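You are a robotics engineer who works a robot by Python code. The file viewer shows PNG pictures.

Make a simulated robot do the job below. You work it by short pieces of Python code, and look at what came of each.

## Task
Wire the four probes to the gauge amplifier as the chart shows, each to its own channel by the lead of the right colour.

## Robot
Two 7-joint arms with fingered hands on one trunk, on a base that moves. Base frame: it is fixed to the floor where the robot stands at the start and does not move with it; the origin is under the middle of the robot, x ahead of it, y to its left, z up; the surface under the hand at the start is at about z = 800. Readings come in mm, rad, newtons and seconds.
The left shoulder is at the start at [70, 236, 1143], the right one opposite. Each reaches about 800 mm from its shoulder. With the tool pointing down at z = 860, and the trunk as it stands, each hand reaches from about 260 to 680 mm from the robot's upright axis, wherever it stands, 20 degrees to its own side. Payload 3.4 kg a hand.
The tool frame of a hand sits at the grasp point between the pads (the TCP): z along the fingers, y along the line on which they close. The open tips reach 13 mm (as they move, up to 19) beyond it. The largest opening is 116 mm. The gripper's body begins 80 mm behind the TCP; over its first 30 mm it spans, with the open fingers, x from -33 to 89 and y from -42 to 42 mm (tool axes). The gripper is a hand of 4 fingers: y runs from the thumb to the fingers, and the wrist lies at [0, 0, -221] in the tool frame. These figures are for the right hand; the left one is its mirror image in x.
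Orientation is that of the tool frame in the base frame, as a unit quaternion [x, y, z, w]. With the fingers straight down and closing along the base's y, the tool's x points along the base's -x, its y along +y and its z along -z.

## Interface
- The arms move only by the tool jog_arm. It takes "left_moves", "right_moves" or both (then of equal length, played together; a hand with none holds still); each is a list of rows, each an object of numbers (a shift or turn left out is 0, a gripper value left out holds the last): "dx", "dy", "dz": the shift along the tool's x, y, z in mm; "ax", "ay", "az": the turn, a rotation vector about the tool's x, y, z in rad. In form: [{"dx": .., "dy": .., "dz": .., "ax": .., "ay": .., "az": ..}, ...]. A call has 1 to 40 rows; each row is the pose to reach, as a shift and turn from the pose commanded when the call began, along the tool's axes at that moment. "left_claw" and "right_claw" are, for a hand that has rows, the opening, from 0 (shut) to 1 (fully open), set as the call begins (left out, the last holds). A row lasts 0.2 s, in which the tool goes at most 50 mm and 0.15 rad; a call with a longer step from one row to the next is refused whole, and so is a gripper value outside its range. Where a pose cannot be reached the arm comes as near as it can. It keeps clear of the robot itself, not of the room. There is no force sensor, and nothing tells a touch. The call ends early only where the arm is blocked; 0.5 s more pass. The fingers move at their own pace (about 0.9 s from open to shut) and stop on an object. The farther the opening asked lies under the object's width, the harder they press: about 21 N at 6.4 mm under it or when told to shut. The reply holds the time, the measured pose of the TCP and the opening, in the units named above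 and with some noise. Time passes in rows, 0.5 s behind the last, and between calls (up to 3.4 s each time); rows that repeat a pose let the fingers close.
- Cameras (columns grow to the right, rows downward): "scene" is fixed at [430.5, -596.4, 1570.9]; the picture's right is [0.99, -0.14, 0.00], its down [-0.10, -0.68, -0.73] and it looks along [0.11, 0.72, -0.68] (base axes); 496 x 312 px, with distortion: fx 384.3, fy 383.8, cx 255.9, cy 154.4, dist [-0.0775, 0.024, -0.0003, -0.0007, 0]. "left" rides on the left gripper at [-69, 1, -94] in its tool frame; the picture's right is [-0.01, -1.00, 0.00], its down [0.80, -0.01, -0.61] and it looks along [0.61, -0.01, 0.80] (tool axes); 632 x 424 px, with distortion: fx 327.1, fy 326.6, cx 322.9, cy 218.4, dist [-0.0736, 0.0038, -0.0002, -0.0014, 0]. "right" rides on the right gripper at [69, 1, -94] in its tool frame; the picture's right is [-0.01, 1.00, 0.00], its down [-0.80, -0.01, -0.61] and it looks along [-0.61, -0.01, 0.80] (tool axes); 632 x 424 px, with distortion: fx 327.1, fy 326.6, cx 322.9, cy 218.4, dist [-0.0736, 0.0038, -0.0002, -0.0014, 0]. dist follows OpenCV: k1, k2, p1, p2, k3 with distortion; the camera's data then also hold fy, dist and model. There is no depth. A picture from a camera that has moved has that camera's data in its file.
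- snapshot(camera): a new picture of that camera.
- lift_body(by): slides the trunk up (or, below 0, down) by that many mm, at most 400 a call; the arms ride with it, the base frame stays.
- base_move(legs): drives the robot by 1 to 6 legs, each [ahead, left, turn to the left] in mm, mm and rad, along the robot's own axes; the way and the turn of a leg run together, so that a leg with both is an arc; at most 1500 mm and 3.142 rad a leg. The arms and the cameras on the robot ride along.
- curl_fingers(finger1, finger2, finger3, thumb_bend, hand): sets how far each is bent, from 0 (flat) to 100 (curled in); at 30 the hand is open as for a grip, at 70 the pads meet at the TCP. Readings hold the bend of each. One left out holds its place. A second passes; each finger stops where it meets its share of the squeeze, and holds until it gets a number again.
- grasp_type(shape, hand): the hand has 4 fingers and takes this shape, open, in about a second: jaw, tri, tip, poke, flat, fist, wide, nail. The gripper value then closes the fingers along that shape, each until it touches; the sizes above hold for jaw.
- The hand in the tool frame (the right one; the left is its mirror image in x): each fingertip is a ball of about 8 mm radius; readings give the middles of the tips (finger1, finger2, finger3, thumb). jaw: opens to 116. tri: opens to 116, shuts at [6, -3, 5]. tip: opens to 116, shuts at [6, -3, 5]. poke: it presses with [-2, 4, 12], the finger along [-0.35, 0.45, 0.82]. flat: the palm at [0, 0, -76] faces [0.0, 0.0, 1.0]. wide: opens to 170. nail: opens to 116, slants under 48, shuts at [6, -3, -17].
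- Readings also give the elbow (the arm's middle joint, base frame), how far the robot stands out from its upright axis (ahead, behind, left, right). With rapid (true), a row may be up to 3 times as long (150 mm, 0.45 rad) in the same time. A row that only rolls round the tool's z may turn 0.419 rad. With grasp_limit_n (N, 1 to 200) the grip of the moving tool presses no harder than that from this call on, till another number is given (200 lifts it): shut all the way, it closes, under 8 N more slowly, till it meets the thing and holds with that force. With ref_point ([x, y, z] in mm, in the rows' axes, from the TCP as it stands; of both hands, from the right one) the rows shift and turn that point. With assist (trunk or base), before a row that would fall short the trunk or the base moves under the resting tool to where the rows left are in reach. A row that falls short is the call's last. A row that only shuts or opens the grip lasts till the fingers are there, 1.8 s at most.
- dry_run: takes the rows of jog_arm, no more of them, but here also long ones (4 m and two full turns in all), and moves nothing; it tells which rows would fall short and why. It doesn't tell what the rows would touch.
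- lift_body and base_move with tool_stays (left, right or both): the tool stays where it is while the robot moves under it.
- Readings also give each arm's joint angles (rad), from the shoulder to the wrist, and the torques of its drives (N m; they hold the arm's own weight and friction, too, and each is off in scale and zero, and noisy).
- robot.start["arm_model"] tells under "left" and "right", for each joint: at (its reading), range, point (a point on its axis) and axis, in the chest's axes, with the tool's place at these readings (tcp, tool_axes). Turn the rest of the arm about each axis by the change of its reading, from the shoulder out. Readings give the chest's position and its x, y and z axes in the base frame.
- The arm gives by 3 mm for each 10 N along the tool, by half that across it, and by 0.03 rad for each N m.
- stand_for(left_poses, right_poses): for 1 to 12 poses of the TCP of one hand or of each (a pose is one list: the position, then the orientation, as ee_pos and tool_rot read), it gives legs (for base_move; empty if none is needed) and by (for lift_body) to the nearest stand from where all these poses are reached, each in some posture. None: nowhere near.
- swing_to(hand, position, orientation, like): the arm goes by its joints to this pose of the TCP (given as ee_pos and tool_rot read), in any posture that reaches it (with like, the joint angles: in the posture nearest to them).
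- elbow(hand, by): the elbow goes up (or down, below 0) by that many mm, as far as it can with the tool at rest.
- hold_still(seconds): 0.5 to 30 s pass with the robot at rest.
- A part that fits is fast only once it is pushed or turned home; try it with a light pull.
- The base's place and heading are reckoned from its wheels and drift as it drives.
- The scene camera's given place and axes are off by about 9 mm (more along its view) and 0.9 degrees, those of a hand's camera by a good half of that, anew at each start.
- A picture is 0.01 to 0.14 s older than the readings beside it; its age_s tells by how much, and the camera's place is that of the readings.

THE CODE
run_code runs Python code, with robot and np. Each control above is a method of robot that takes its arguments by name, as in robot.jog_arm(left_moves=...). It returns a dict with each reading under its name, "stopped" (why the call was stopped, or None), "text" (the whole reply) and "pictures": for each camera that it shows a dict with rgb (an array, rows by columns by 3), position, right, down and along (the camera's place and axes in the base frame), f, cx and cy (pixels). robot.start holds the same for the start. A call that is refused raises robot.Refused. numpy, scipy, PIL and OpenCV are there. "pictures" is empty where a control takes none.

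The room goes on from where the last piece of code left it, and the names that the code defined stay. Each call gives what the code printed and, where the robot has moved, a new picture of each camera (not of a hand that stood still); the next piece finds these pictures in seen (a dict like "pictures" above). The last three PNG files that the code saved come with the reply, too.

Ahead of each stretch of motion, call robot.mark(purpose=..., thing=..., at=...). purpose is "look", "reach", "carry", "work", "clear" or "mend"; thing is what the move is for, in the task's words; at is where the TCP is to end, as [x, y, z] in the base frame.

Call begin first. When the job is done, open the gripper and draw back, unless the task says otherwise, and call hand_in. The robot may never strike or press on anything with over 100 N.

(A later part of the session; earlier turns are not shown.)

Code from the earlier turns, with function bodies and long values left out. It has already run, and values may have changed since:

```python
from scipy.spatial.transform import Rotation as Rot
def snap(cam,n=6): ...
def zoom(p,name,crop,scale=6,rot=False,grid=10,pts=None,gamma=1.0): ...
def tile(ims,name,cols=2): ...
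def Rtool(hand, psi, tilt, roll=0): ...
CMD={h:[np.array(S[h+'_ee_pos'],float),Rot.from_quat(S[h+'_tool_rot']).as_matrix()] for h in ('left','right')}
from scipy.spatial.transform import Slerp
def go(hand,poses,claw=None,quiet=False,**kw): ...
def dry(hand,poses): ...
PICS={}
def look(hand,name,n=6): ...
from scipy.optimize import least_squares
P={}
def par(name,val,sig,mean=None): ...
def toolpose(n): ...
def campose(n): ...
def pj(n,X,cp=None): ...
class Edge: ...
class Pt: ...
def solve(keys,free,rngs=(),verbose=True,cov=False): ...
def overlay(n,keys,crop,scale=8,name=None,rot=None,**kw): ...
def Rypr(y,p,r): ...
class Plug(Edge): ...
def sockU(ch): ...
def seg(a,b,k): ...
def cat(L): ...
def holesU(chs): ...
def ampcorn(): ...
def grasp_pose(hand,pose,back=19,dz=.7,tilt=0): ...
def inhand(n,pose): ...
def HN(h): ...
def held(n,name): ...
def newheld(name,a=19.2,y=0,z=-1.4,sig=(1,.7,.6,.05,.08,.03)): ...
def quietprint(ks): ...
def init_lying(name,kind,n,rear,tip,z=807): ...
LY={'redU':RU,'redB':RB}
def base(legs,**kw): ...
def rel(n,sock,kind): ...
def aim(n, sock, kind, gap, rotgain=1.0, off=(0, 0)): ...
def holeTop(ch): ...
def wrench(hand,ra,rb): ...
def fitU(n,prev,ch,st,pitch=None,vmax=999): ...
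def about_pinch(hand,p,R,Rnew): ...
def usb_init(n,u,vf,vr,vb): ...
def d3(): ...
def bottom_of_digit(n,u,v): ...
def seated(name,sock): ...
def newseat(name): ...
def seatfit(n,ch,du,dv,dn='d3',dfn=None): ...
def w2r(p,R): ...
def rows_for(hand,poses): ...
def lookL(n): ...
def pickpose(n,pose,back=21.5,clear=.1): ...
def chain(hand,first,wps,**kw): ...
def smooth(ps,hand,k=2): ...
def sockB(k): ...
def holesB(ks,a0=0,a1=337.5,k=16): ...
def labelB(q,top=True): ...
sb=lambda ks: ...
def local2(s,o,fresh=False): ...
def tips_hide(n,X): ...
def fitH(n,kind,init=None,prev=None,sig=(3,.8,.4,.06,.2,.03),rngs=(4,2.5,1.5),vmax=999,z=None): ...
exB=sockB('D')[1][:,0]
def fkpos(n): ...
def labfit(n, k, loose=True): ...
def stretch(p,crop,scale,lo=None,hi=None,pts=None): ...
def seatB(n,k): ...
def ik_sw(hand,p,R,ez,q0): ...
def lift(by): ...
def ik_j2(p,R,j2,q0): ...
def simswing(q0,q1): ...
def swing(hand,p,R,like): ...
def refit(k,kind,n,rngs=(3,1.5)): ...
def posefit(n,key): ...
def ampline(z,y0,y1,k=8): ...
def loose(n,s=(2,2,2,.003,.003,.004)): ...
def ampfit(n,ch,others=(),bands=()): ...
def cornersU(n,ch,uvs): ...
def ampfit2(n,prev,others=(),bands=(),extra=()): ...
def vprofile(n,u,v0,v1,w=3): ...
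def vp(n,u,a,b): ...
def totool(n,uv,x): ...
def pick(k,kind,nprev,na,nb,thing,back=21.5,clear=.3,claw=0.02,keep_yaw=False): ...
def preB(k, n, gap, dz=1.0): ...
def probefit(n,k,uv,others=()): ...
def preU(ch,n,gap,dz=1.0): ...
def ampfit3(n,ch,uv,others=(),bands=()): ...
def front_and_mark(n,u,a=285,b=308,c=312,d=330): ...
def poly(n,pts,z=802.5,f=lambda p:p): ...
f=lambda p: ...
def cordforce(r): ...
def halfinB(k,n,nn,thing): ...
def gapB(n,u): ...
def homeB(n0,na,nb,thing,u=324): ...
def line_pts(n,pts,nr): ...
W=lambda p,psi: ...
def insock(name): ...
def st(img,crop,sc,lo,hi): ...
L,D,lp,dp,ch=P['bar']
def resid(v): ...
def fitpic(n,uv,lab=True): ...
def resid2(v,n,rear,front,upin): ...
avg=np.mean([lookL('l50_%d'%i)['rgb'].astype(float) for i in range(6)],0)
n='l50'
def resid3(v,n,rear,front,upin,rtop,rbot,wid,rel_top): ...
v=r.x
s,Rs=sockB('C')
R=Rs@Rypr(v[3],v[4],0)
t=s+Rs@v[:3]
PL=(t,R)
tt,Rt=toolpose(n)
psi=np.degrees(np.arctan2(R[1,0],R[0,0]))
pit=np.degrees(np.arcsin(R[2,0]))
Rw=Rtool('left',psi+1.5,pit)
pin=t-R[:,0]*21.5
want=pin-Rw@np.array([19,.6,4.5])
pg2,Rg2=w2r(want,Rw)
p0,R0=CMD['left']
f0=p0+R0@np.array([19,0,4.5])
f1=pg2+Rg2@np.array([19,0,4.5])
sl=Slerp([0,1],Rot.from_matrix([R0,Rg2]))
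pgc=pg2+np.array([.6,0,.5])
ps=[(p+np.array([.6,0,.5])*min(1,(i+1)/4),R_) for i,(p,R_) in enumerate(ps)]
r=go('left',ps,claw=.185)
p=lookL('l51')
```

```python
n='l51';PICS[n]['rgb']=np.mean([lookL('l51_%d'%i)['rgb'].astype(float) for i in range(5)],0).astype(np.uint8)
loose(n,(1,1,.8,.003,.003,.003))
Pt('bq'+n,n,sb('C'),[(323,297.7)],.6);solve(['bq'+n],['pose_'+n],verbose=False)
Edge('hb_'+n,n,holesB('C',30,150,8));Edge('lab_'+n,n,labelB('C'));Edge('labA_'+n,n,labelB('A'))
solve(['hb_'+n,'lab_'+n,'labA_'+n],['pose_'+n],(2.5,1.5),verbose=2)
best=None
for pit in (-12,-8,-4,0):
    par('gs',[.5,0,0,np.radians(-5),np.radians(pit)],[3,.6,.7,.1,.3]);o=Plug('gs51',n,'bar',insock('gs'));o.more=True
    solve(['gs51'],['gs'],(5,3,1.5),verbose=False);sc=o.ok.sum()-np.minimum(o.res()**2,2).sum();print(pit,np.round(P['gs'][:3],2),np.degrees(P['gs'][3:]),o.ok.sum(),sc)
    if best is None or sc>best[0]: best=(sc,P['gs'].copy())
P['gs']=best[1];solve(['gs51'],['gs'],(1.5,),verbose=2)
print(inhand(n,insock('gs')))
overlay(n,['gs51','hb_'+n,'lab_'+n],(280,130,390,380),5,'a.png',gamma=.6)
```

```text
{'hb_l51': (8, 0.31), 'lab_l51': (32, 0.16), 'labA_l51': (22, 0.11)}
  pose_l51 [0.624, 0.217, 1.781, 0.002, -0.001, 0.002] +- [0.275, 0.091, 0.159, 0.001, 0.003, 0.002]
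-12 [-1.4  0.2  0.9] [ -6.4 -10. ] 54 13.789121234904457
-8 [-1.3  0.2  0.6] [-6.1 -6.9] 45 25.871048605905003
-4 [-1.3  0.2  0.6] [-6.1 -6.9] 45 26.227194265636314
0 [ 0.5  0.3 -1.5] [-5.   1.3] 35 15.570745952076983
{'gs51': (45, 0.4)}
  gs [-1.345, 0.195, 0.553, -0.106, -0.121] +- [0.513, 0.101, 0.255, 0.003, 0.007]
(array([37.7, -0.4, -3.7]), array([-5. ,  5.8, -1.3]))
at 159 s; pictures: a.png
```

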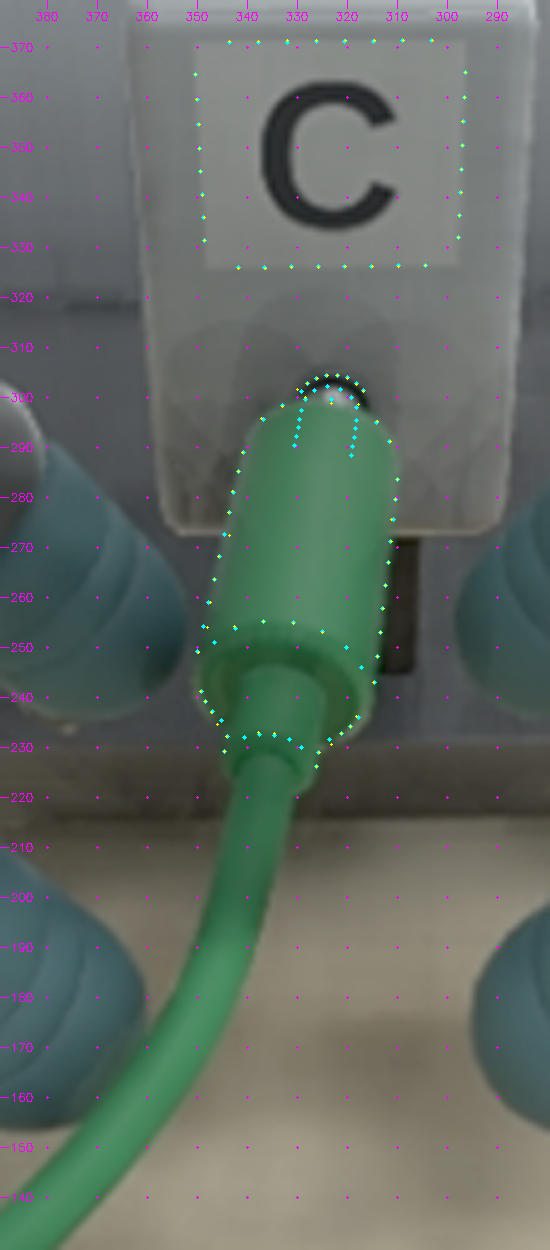

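```python
n='l51';P['gs']=np.array([-1.35,.2,.7,np.radians(-6.2),np.radians(-8.3)]);t,R=insock('gs')()
tt,Rt=toolpose(n);Rw=Rtool('left',3.8-4.5,7.0);pin=t-R[:,0]*21.5
want=pin-Rw@np.array([19,.6,4.6]);pg3=PICS[n]['cmd'][0]+(want-tt);Rg3=Rw@Rt.T@PICS[n]['cmd'][1]
p0,R0=CMD['left'];print(p0,pg3)
sl=Slerp([0,1],Rot.from_matrix([R0,Rg3]))
robot.mark(purpose='mend',thing='green lead, round plug (grip anew)',at=pg3.tolist())
r=go('left',[(p0+(pg3-p0)*a,sl(a).as_matrix()) for a in (.4,.8,1)])
p=lookL('l52');n='l52'
par('h_'+n,[21.5,0,0,np.radians(-2),0,0],(3,1,1.5,.06,.2,.03));o=Plug('h_'+n,n,'bar',held(n,'h_'+n));o.more=True;solve(['h_'+n],['h_'+n],(5,3,1.5))
overlay(n,['h_'+n],(280,130,390,340),6,'a.png',gamma=.6)
```

```text
[586.5 236.3 849.6] [583.5 239.5 853.5]
t 160.2 stopped None
left pos [583.3 240.4 853. ] err [-0.2  0.9 -0.5] rot err deg [-0.2 -0.1  0.1] w 21.8 bend [63.0, 62.0, 63.0, 62.0]
   tips [[-19.1, 18.9, 4.9], [18.3, 19.3, 5.4], [18.9, -18.8, 5.5], [-18.9, -19.5, 4.2]] 
   q [0.73, 1.063, -0.888, 1.424, -1.955, 1.306, 1.813] elbow [251.6, 287.8, 1124.8] tq [10.75, 5.75, 5.36, 2.74, 0.15, -0.09, 0.04]
chest [73.1, -176.0, 1226.7] base [73.1, -178.6, 0.002] out [541.0, 263.0, 534.0, 509.0]
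{'h_l52': (52, 0.48)}
  h_l52 [21.843, -0.744, 1.783, -0.037, -0.033, 0.001] +- [0.434, 0.071, 0.454, 0.003, 0.006, 0.03]
at 160 s; pictures: scene, left, a.png
```

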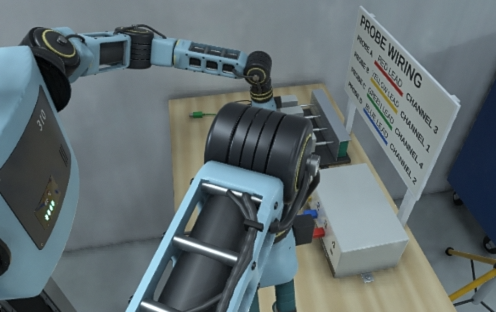

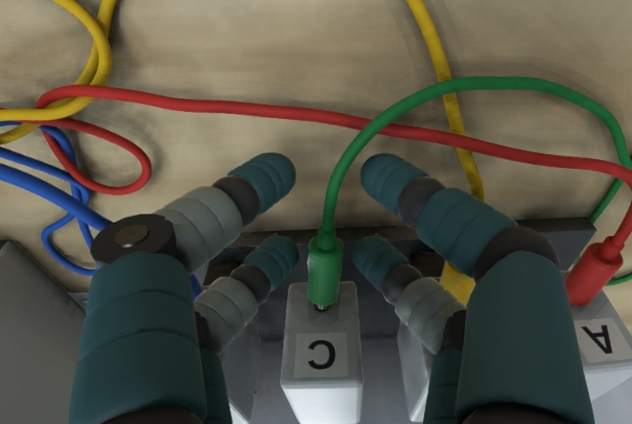

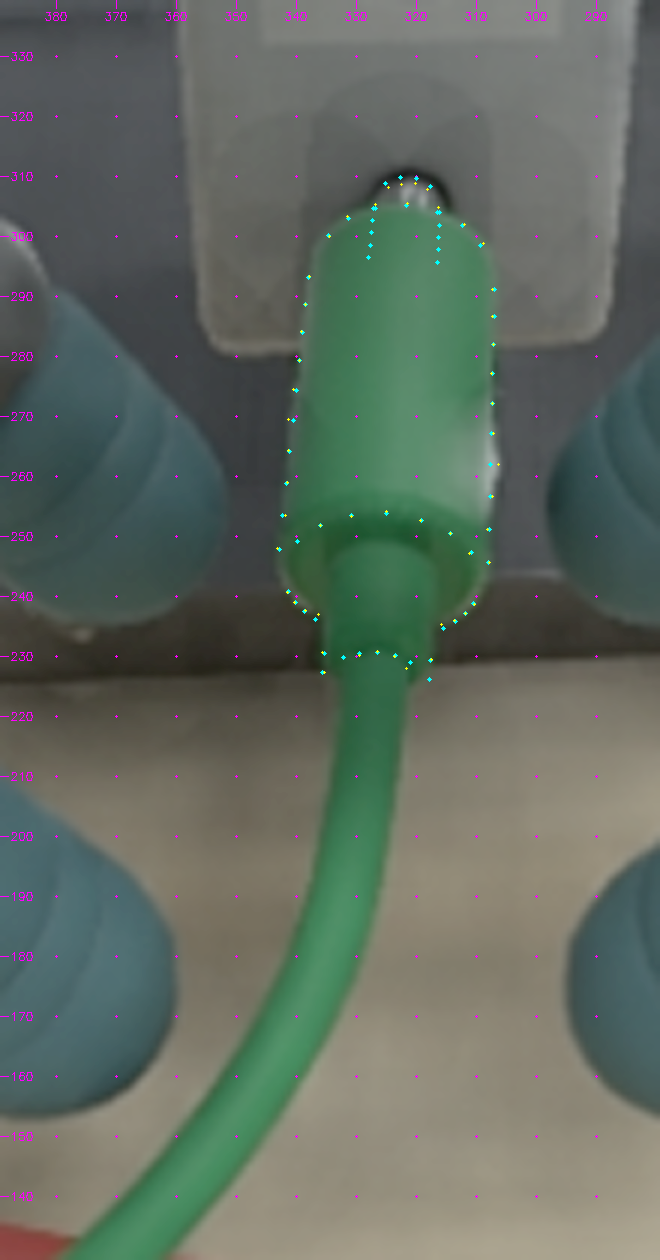

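```python
p0,R0=CMD['left']
r=go('left',[(p0+[0,0,.7],R0)]*2,claw=.02)
p=lookL('l53');n='l53'
par('h_'+n,[21.5,-.7,.5,np.radians(-1),0,0],(3,1,1.5,.06,.2,.03));o=Plug('h_'+n,n,'bar',held(n,'h_'+n));o.more=True;solve(['h_'+n],['h_'+n],(5,3,1.5))
labfit(n,'C');rel(n,sockB('C'),'bar');Edge('hb_'+n,n,holesB('C',30,150,8))
overlay(n,['h_'+n,'lab_'+n,'hb_'+n],(280,130,390,385),5,'a.png',gamma=.6)
```

```text
t 161.5 stopped None
left pos [583.2 240.4 853. ] err [-0.3  0.9 -1.2] rot err deg [-0.2 -0.1  0.1] w 7.1 bend [71.0, 67.0, 68.0, 68.0]
   tips [[-18.8, 7.0, 2.4], [19.0, 13.3, 4.4], [19.6, -10.9, 4.4], [-19.0, -9.1, 3.3]] 
   q [0.73, 1.063, -0.888, 1.424, -1.957, 1.306, 1.813] elbow [251.6, 287.8, 1124.8] tq [10.35, 6.1, 5.36, 2.9, 0.07, -0.18, 0.11]
chest [72.9, -176.0, 1226.7] base [73.1, -178.6, 0.002] out [541.0, 263.0, 534.0, 510.0]
{'h_l53': (43, 0.59)}
  h_l53 [22.342, -1.077, 1.427, -0.03, -0.026, 0.0] +- [0.495, 0.071, 0.524, 0.004, 0.007, 0.03]
{'lab_l53': (32, 0.11)}
  pose_l53 [0.175, -0.549, 0.424, 0.0, -0.0, -0.0] +- [0.45, 0.149, 0.213, 0.002, 0.002, 0.002]
tip in socket axes [-1.82, 0.17, 1.22] shoulder [-9.48, 1.02, 0.03] yaw,pitch,roll [-6.3 -8.8 -0.2]
at 162 s; pictures: scene, left, a.png
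```

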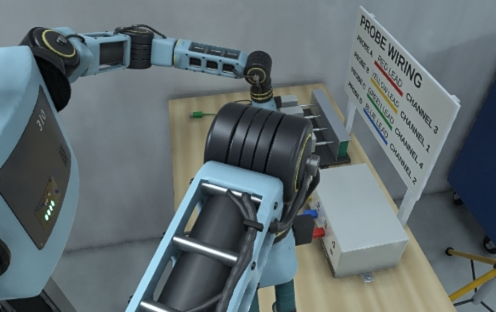

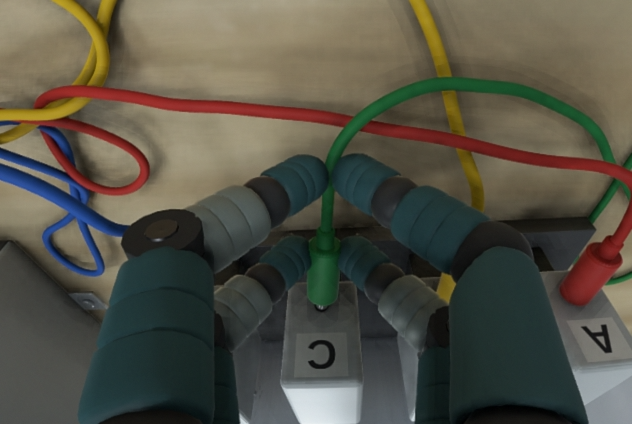

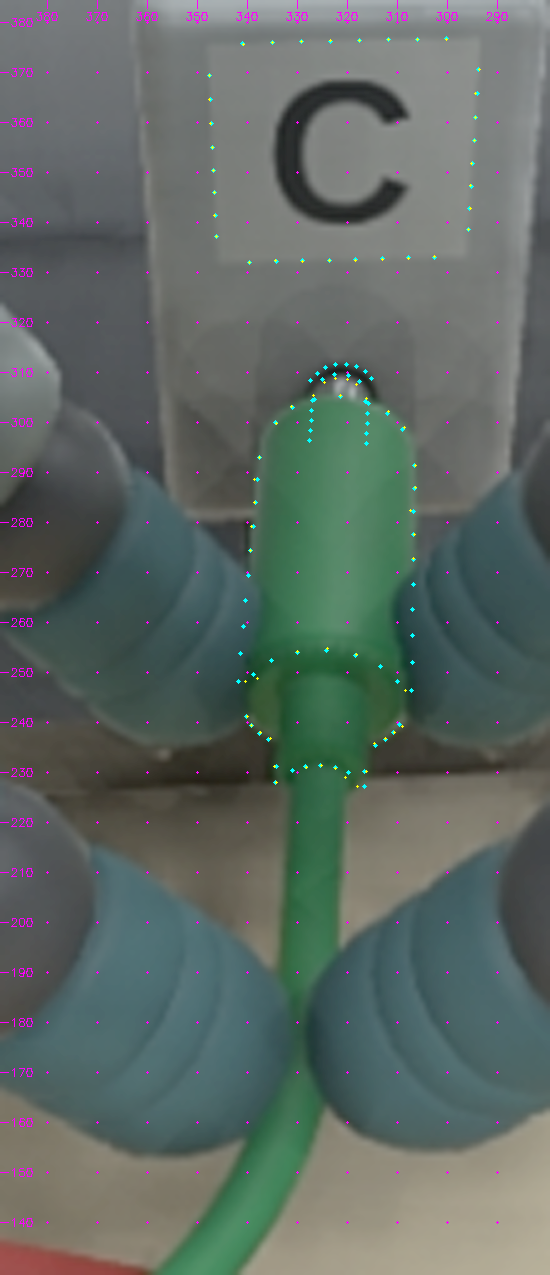

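```python
n='l53'
ps=[aim(n,sockB('C'),'bar',g,rotgain=kk,off=(.1,1.0)) for g,kk in ((1.7,.2),(1.4,.45),(1.0,.7),(.2,.85),(-1.2,.9),(-2.8,.9),(-4.0,.9))]
robot.mark(purpose='work',thing='green lead, round plug into probe C',at=(ps[-1][0]+exB*5).tolist())
r=go('left',ps)
nn='l54';p=lookL(nn);print('force',wrench('left',PICS['l47']['r'],p['r']))
labfit(nn,'C');fitH(nn,'bar',prev=n,sig=(3,.8,1,.06,.2,.03),rngs=(3,2,1.5),vmax=300);rel(nn,sockB('C'),'bar');Edge('hb_'+nn,nn,holesB('C',-20,200,12))
tile([overlay(nn,['h_'+nn,'hb_'+nn,'lab_'+nn],(280,150,370,375),5,gamma=.7),stretch(p,(302,282,346,330),16,hi=110)],'a.png');print(gapB(nn,323))
```

```text
t 163.2 stopped None
left pos [587.  234.3 860.6] err [-2.2 -0.7 -0.1] rot err deg [-0.   0.3  0.3] w 6.8 bend [71.0, 67.0, 68.0, 68.0]
   tips [[-18.8, 7.0, 2.4], [19.0, 13.3, 4.4], [19.6, -10.9, 4.4], [-19.0, -9.1, 3.3]] 
   q [0.846, 0.935, -0.911, 1.248, -1.958, 1.496, 1.847] elbow [286.5, 268.3, 1123.2] tq [14.23, 4.17, 6.15, 3.19, -0.24, -1.46, 0.07]
chest [73.0, -175.2, 1227.1] base [73.1, -178.6, 0.002] out [561.0, 263.0, 515.0, 510.0]
force [6.6 0.4 0.3]
{'lab_l54': (25, 0.21)}
  pose_l54 [-0.455, 0.462, 0.477, -0.0, -0.001, 0.0] +- [0.434, 0.141, 0.309, 0.002, 0.002, 0.002]
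{'h_l54': (31, 0.48)}
  h_l54 [21.564, -1.09, 1.787, -0.033, -0.042, 0.0] +- [0.484, 0.079, 0.545, 0.004, 0.01, 0.03]
tip in socket axes [0.52, -0.23, 2.6] shoulder [-7.28, -0.14, 2.4] yaw,pitch,roll [-0.6 -1.4 -0.5]
Traceback (most recent call last):
  File "code112", line 7, in <module>
    tile([overlay(nn,['h_'+nn,'hb_'+nn,'lab_'+nn],(280,150,370,375),5,gamma=.7),stretch(p,(302,282,346,330),16,hi=110)],'a.png');print(gapB(nn,323))
                                                                                                                                       ~~~~^^^^^^^^
  File "code89", line 3, in gapB
    e=vp(n,u,286,314);f=max([x for x in e if x[0]<301],key=lambda x:x[1])[0];m=[x[0] for x in e if x[0]>f+10];return e,(m[0]-f if m else None)
                        ~~~^^^^^^^^^^^^^^^^^^^^^^^^^^^^^^^^^^^^^^^^^^^^^^
ValueError: max() iterable argument is empty
at 163 s; pictures: scene, left, a.png
```

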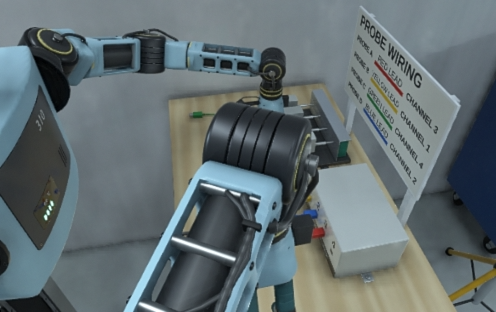

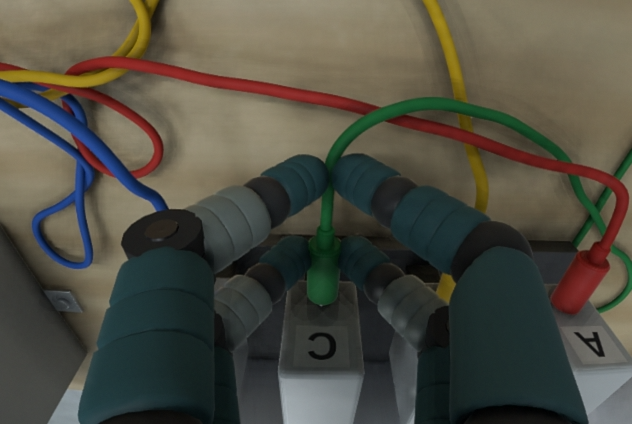

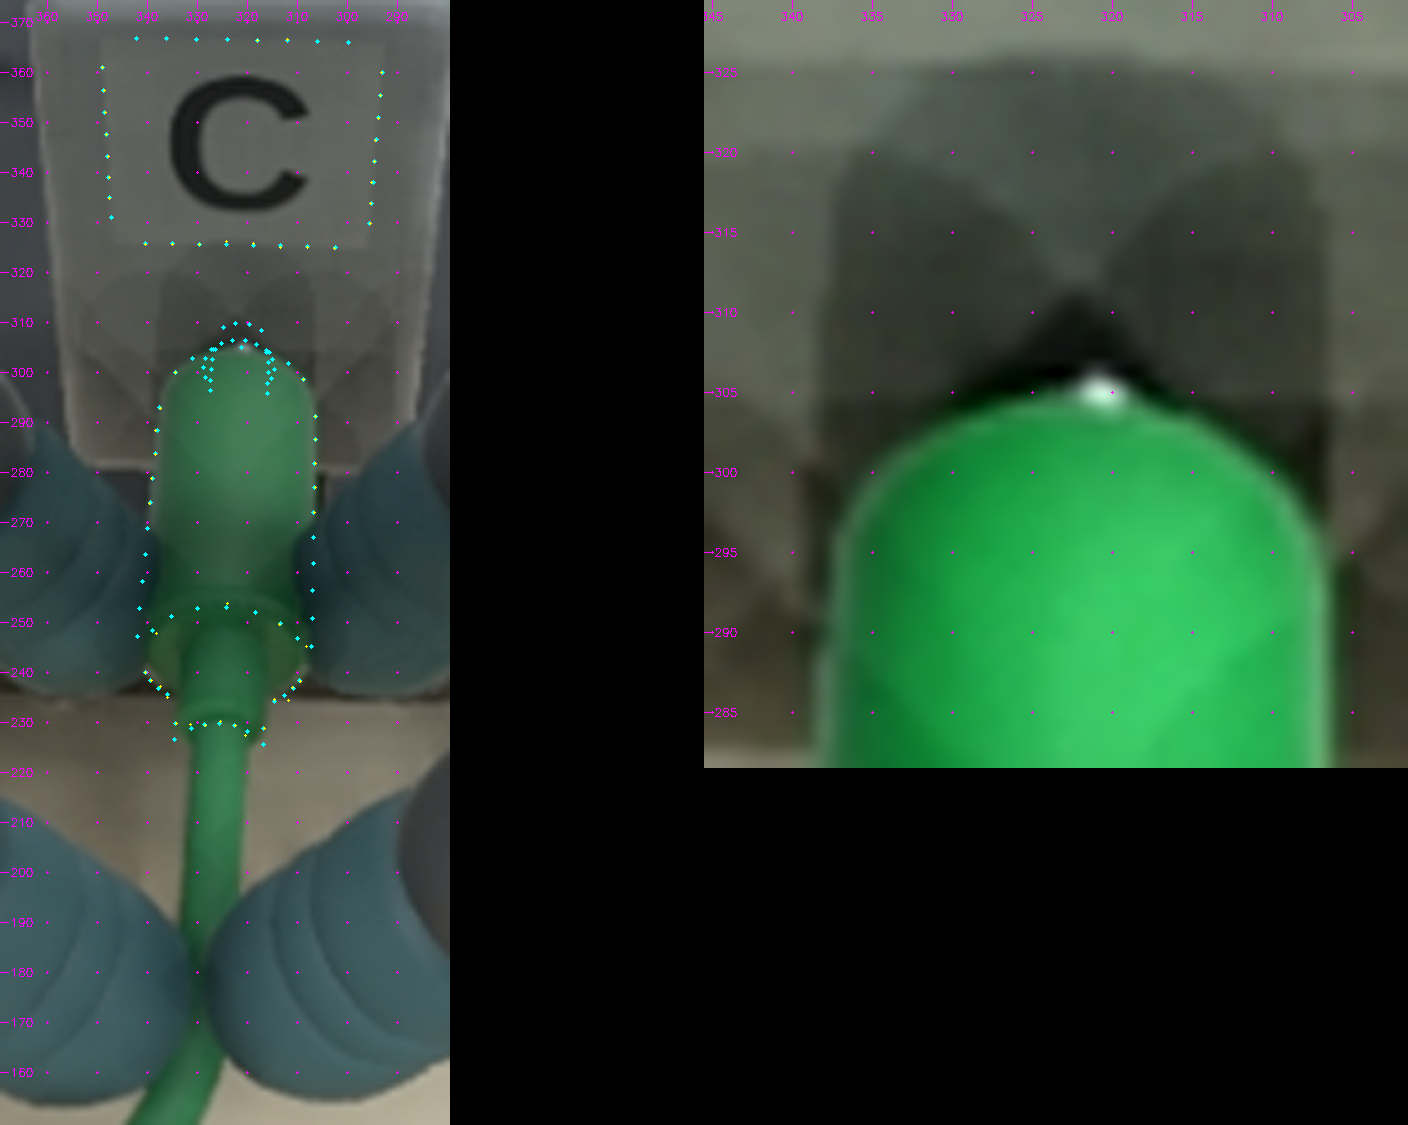

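```python
for k,names,free in (('A',['l6','l7','l8','l9','l10'],'l6'),('D',['l22','l23','l24'],'l22'),('B',['l38','l39','l40'],'l38'),('C',['l47','l53','l54'],'l47')):
    for n in names:
        print(k,n,np.round(wrench('left',PICS[free]['r'],PICS[n]['r']),1),end=' ');rel(n,sockB(k),'bar')
avg=np.mean([lookL('l54_%d'%i)['rgb'].astype(float) for i in range(6)],0)
tile([st(avg,(305,292,340,328),16,5,90),st(PICS['l39']['rgb'].astype(float),(305,285,340,321),16,5,90)],'a.png')
```

```text
A l6 [0. 0. 0.] tip in socket axes [-55.94, -171.39, 5.83] shoulder [-63.73, -171.26, 6.17] yaw,pitch,roll [-0.9  2.4 -0.1]
A l7 [-0.2 -0.   3.9] tip in socket axes [-5.91, -180.31, -3.23] shoulder [-13.71, -180.34, -3.15] yaw,pitch,roll [ 0.3  0.6 -0.1]
A l8 [7.2 0.7 3.7] tip in socket axes [2.06, -180.05, 1.24] shoulder [-5.72, -180.05, 0.71] yaw,pitch,roll [-0.  -3.9  0.2]
A l9 [20.7  1.7  4.1] tip in socket axes [7.89, -180.13, 1.12] shoulder [0.09, -180.07, 0.92] yaw,pitch,roll [-0.5 -1.5  0.2]
A l10 [-3.4 -0.5  4.3] tip in socket axes [7.46, -180.1, 1.48] shoulder [-0.34, -180.09, 1.22] yaw,pitch,roll [-0.1 -1.9  0.1]
D l22 [0. 0. 0.] tip in socket axes [-67.24, 96.46, -48.45] shoulder [-70.42, 89.35, -48.19] yaw,pitch,roll [65.9  1.9  0.1]
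D l23 [0.2 1.2 1.2] tip in socket axes [-14.42, 120.47, 1.57] shoulder [-22.22, 120.49, 1.71] yaw,pitch,roll [-0.2  1.  -0.1]
D l24 [5.9 0.8 1.4] tip in socket axes [0.63, 119.96, 1.65] shoulder [-7.17, 119.92, 1.87] yaw,pitch,roll [ 0.3  1.6 -0.2]
B l38 [0. 0. 0.] tip in socket axes [-44.34, 18.46, 16.69] shoulder [-51.96, 20.11, 16.99] yaw,pitch,roll [-12.2   2.2   0.1]
B l39 [1.  0.2 0.2] tip in socket axes [-15.16, 60.85, 1.11] shoulder [-22.96, 60.81, 1.31] yaw,pitch,roll [0.3 1.4 0.2]
B l40 [6.6 0.4 0.7] tip in socket axes [0.61, 60.01, 2.02] shoulder [-7.19, 60.04, 2.01] yaw,pitch,roll [-0.2 -0.1 -0. ]
C l47 [0. 0. 0.] tip in socket axes [-14.86, -0.52, 1.25] shoulder [-22.66, -0.35, 1.17] yaw,pitch,roll [-1.3 -0.6 -0.1]
C l53 [ 0.7  0.5 -0.9] tip in socket axes [-1.82, 0.17, 1.22] shoulder [-9.48, 1.02, 0.03] yaw,pitch,roll [-6.3 -8.8 -0.2]
C l54 [6.6 0.4 0.3] tip in socket axes [0.52, -0.23, 2.6] shoulder [-7.28, -0.14, 2.4] yaw,pitch,roll [-0.6 -1.4 -0.5]
at 163 s; pictures: a.png
```

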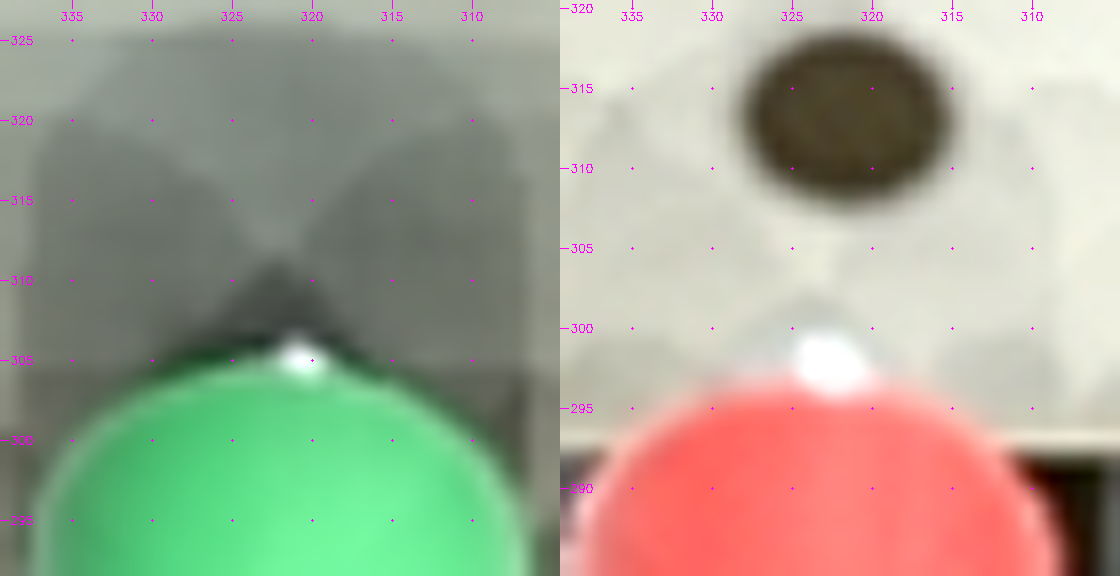

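```python
def gapC(n,u=326):
    e=vp(n,u,290,326);return e
print(gapC('l54'))
p,R=CMD['left']
r=go('left',[(p+exB*d+[0,0,-min(.7,d*.3)],R) for d in (2,4.5,7,9.5,11,12)])
nn='l55';a=lookL(nn);print('force',wrench('left',PICS['l47']['r'],a['r']),gapC(nn))
labfit(nn,'C');fitH(nn,'bar',prev='l54',sig=(3,.8,1,.06,.2,.03),rngs=(3,2,1.5),vmax=300);rel(nn,sockB('C'),'bar')
tile([overlay(nn,['h_'+nn,'lab_'+nn],(280,150,370,365),5,gamma=.7),stretch(a,(302,282,346,330),16,hi=110)],'a.png')
```

```text
[(304.3, 28)]
t 164.8 stopped None
left pos [593.9 234.2 860.7] err [-7.3 -1.6  0.7] rot err deg [0.2 0.5 0.2] w 6.8 bend [71.0, 67.0, 68.0, 68.0]
   tips [[-18.8, 7.0, 2.4], [19.0, 11.8, 5.0], [19.6, -10.9, 4.4], [-19.0, -9.1, 3.3]] 
   q [0.878, 0.89, -0.92, 1.175, -1.972, 1.503, 1.819] elbow [298.5, 258.0, 1118.3] tq [18.86, 2.33, 8.32, 3.95, -0.85, -4.37, 0.14]
chest [69.4, -175.8, 1228.5] base [73.0, -178.6, 0.002] out [569.0, 263.0, 507.0, 510.0]
force [20.1  1.1 -0.8] [(299.7, 8), (303.6, 14), (316.7, 8), (323.9, 28)]
{'lab_l55': (21, 0.16)}
  pose_l55 [-0.606, 0.987, 0.058, -0.0, -0.0, 0.0] +- [0.449, 0.14, 0.344, 0.002, 0.002, 0.002]
{'h_l55': (30, 0.5)}
  h_l55 [21.081, -1.058, 1.801, -0.031, -0.049, -0.0] +- [0.469, 0.079, 0.548, 0.004, 0.011, 0.03]
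tip in socket axes [6.77, -0.24, 2.29] shoulder [-1.03, -0.15, 2.07] yaw,pitch,roll [-0.7 -1.6 -0.3]
at 165 s; pictures: scene, left, a.png
```

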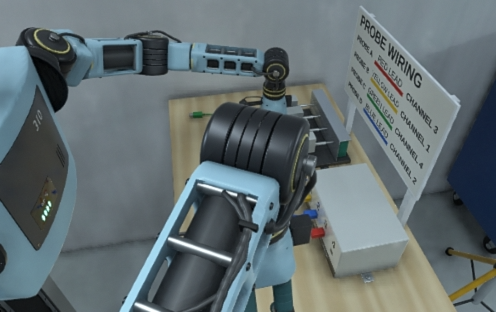

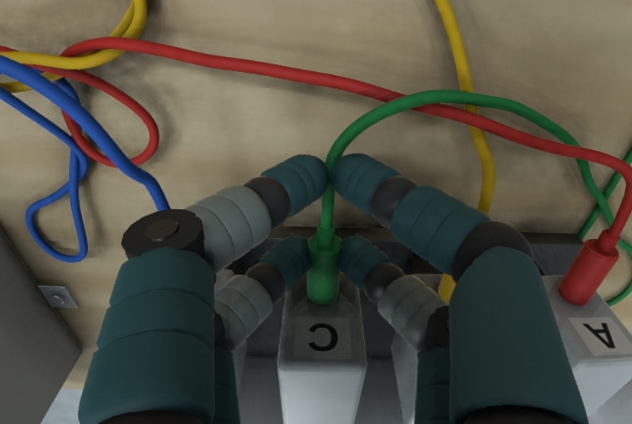

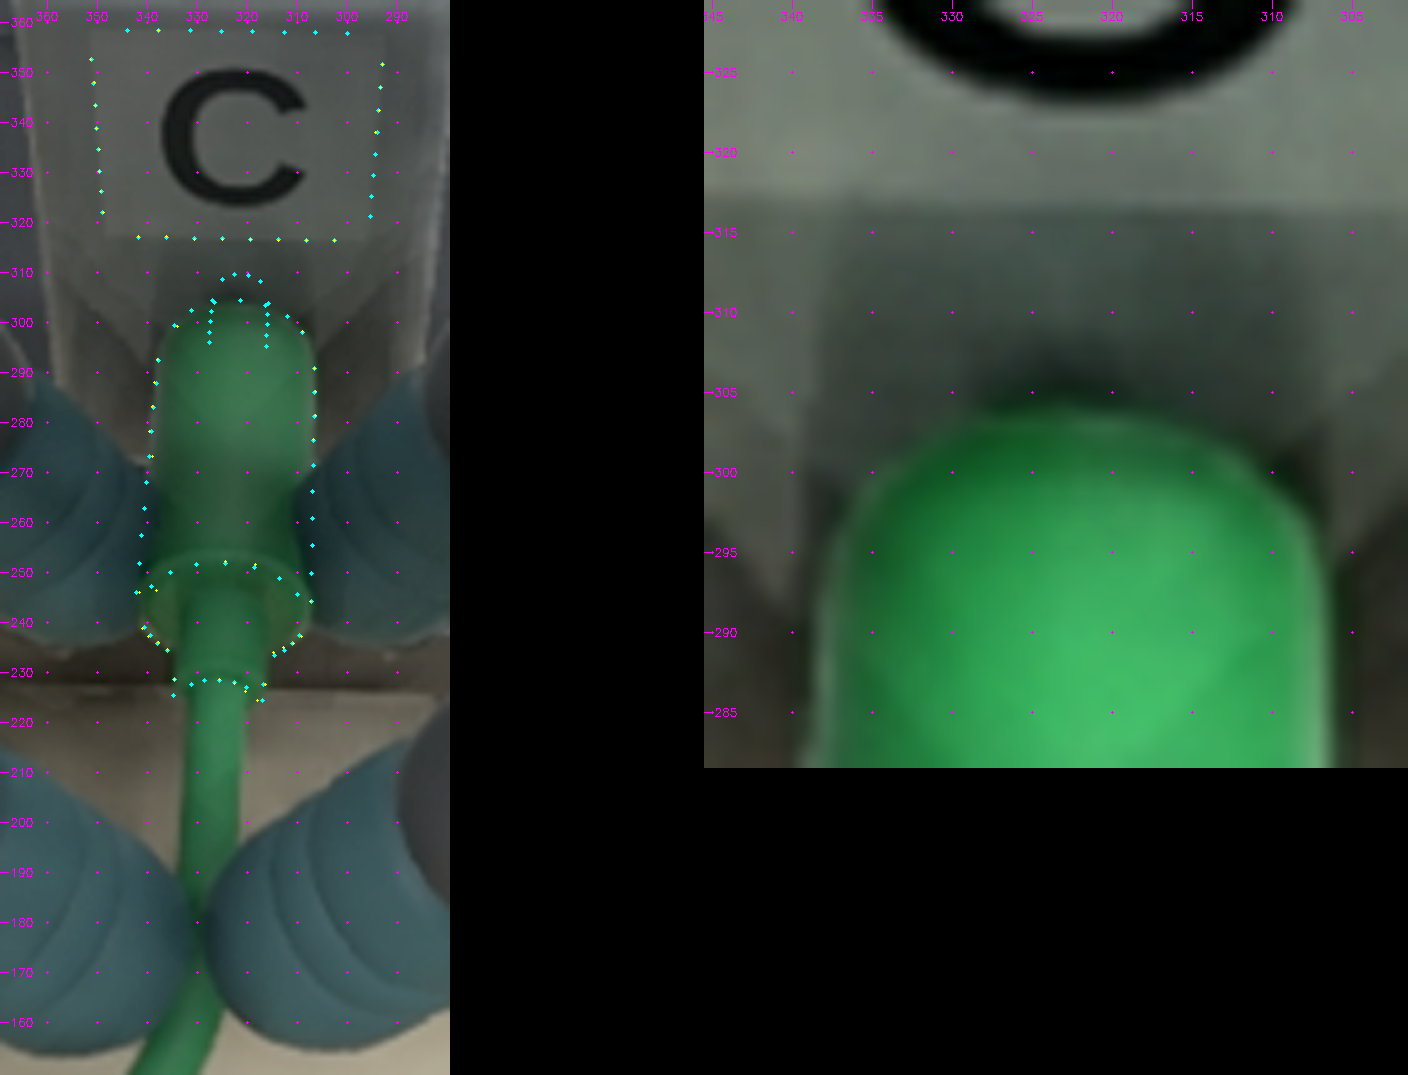

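```python
p,R=CMD['left'];robot.mark(purpose='work',thing='light pull on the green round plug in probe C',at=(p-exB*11).tolist())
r=go('left',[(p-exB*d,R) for d in (4,7.5,9.5,11)])
nn='l56';a=lookL(nn);print('force',wrench('left',PICS['l47']['r'],a['r']),gapC(nn,323),gapC('l55',323))
tile([stretch(PICS['l55'],(302,282,346,335),14,hi=110),stretch(a,(302,282,346,335),14,hi=110)],'a.png')
s=look('scene','s56') if False else None
zoom(seen['scene'] if 'scene' in seen else snap('scene'),'b.png',(160,80,340,170),6,gamma=.8)
```

```text
t 165.9 stopped None
left pos [592.4 234.5 860.8] err [ 2.2 -0.5  0.8] rot err deg [-0.  -0.1  0.2] w 6.8 bend [71.0, 67.0, 68.0, 68.0]
   tips [[-18.8, 7.0, 2.4], [19.0, 11.8, 5.0], [19.6, -10.9, 4.4], [-19.0, -9.1, 3.3]] 
   q [0.855, 0.927, -0.911, 1.234, -1.962, 1.492, 1.843] elbow [291.0, 266.9, 1121.7] tq [10.67, 5.06, 4.88, 3.63, 0.54, 0.24, 0.11]
chest [74.7, -175.2, 1226.6] base [73.4, -178.6, 0.0] out [565.0, 263.0, 514.0, 509.0]
force [-1.7 -1.4  0.8] [(300.7, 7), (305.0, 15), (317.7, 8)] [(299.6, 8), (303.8, 16), (308.3, 5), (316.7, 8), (323.1, 33)]
at 166 s; pictures: scene, right, a.png, b.png
```

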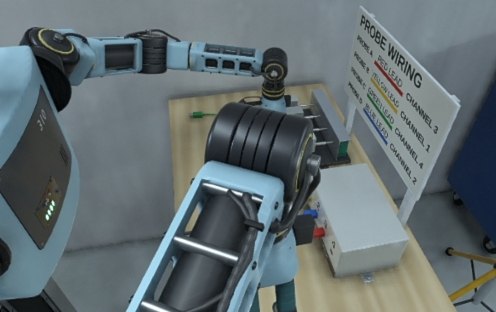

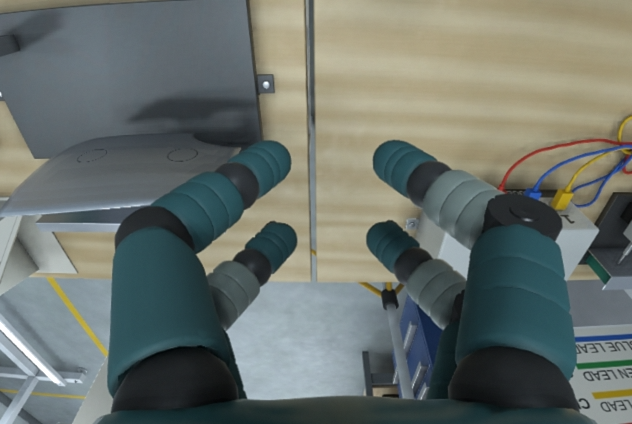

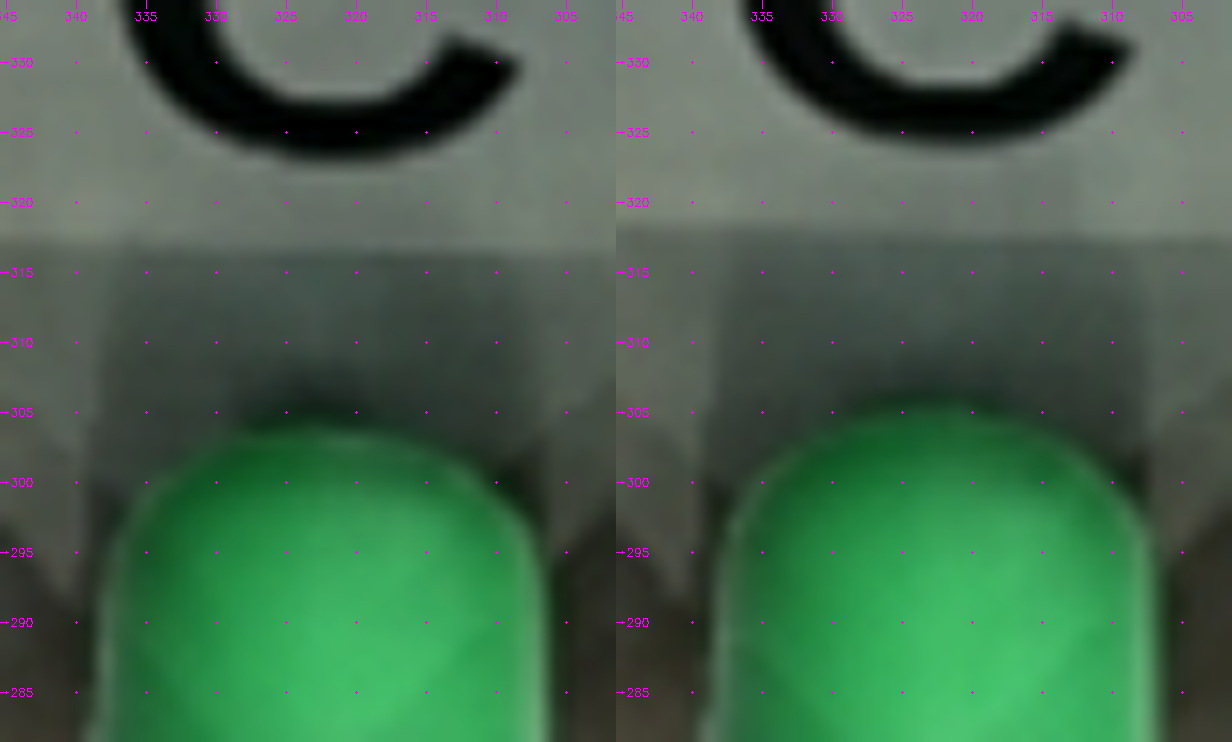

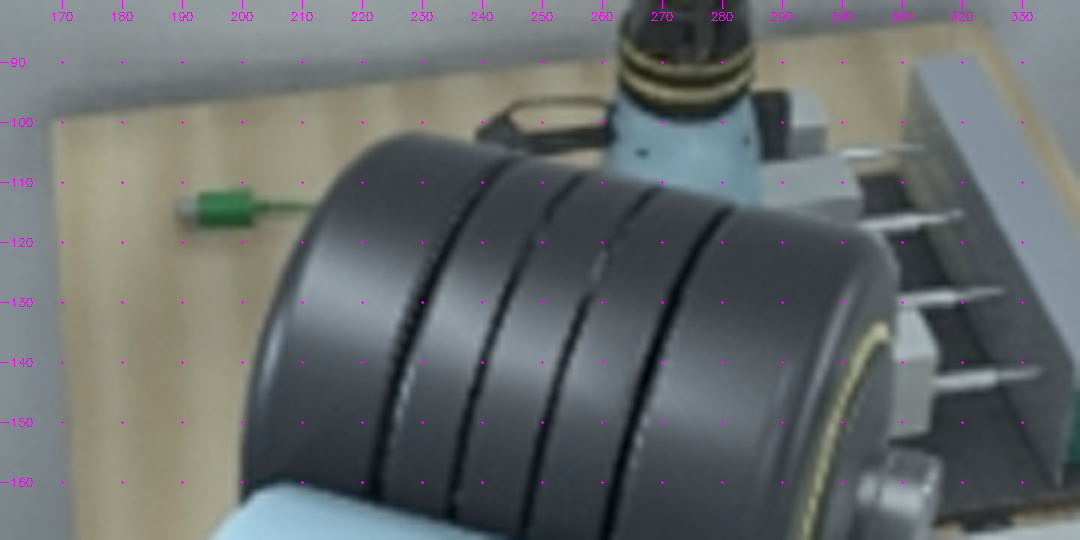

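```python
t,R_=LY['grnU']();print(t,np.degrees(np.arctan2(R_[1,0],R_[0,0])))
psi=np.degrees(np.arctan2(R_[1,0],R_[0,0]))%360
Rw=Rtool('left',psi,0);pin=t-R_[:,0]*22.5;pin[2]=808+46;pre=w2r(pin-Rw@np.array([19,0,5.]),Rw);print(pre[0])
p,R=CMD['left']
first=[(p+exB*2,R),(p+exB*2,R),(p+[1,0,7],R),(p+[-5,0,24],R)]
wp=[W([555,258,915],340),W([475,342,918],266),W([428,408,888],200),pre]
ps=chain('left',first,wp,v=30,w=.145)
ps2=ps[:3]+chain('left',[ps[2]],[],v=30) [1:] if False else ps
Pp=np.array([q for q,_ in ps])
for _ in range(2): Pp[4:-1]=.25*Pp[3:-2]+.5*Pp[4:-1]+.25*Pp[5:]
ps=[(q,Rq) for q,(_,Rq) in zip(Pp,ps)]
print(len(ps),np.round(Pp).tolist());d=dry('left',ps)
```

```text
[372.  421.3 806.7] -175.25363676550046
[415.  423.8 859.2]
28 [[592.0, 235.0, 860.0], [592.0, 235.0, 860.0], [591.0, 235.0, 867.0], [585.0, 235.0, 884.0], [579.0, 240.0, 891.0], [571.0, 246.0, 899.0], [562.0, 253.0, 907.0], [554.0, 261.0, 913.0], [545.0, 270.0, 915.0], [536.0, 279.0, 916.0], [528.0, 288.0, 916.0], [519.0, 297.0, 916.0], [510.0, 306.0, 917.0], [502.0, 315.0, 917.0], [493.0, 324.0, 917.0], [485.0, 333.0, 917.0], [477.0, 342.0, 916.0], [471.0, 350.0, 914.0], [465.0, 358.0, 910.0], [459.0, 366.0, 907.0], [453.0, 374.0, 903.0], [448.0, 382.0, 900.0], [442.0, 390.0, 896.0], [436.0, 398.0, 892.0], [430.0, 406.0, 885.0], [424.0, 413.0, 876.0], [419.0, 419.0, 867.0], [415.0, 424.0, 859.0]]
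every row is in reach
left fingertips at the last pose, as now bent (base frame): [[433.0, 432.0, 856.0], [395.0, 434.0, 854.0], [397.0, 411.0, 854.0], [434.0, 416.0, 856.0]]
at 166 s; pictures: scene
```

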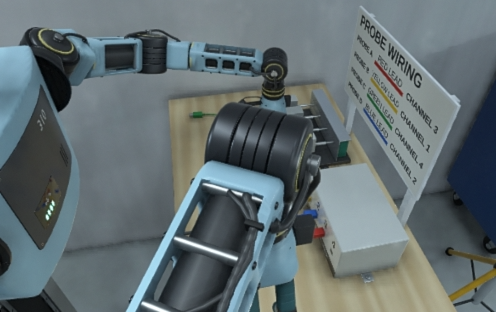

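```python
robot.mark(purpose='clear',thing='green lead, round plug',at=ps[3][0].tolist())
r=go('left',ps[:4],claw=.22);a=lookL('l57')
robot.mark(purpose='reach',thing='green lead, flat plug',at=pre[0].tolist())
r=go('left',ps[4:]);a=lookL('l58')
refit('grnU','usb','l58',rngs=(6,3,1.5));print(LY['grnU']()[0])
zoom(PICS['l57'],'a.png',(0,0,632,424),2,rot=True,grid=50,gamma=.8)
overlay('l58',['grnUl58'],(250,130,400,320),6,'b.png',gamma=.7)
```

```text
t 167.3 stopped None
left pos [585.2 234.8 883.2] err [-0.  -0.2 -0.8] rot err deg [ 0.1 -0.1  0.3] w 25.5 bend [61.0, 61.0, 61.0, 61.0]
   tips [[-18.7, 20.7, 4.9], [18.4, 20.5, 5.1], [19.2, -20.5, 5.0], [-18.6, -20.8, 6.1]] 
   q [0.862, 0.974, -0.895, 1.314, -1.939, 1.538, 1.873] elbow [283.0, 274.9, 1125.0] tq [11.83, 4.61, 5.17, 2.96, 0.2, 0.06, 0.05]
chest [73.9, -174.2, 1227.1] base [73.1, -178.6, 0.002] out [559.0, 263.0, 522.0, 510.0]
t 172.5 stopped None
left pos [413.8 424.3 858.2] err [-1.2  0.5 -1. ] rot err deg [0.2 0.3 0. ] w 25.5 bend [61.0, 61.0, 61.0, 61.0]
   tips [[-18.7, 20.7, 4.9], [18.4, 20.5, 5.1], [19.2, -20.5, 5.0], [-18.6, -20.8, 6.1]] 
   q [0.503, 1.621, -1.025, 1.417, -1.44, 1.066, -1.709] elbow [158.9, 333.0, 1223.8] tq [5.11, 10.98, 4.69, 0.43, 0.13, -0.12, 0.09]
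chest [74.3, -173.2, 1228.0] base [73.1, -178.6, 0.002] out [445.0, 263.0, 660.0, 509.0]
{'grnUl58': (76, 0.51)}
  grnU_l58 [368.238, 425.242, -3.193, -0.001, -0.014, 0.004] +- [0.596, 0.53, 0.004, 0.099, 0.006, 0.004]
  pose_l58 [0.002, -0.002, 0.015, 0.001, -0.001, 0.0] +- [0.5, 0.5, 0.361, 0.002, 0.002, 0.002]
(array([ 43.6,  -3.4, -51.5]), array([-7.7, -0.6,  0.5]))
[368.2 425.2 806.8]
at 172 s; pictures: scene, left, a.png, b.png
```

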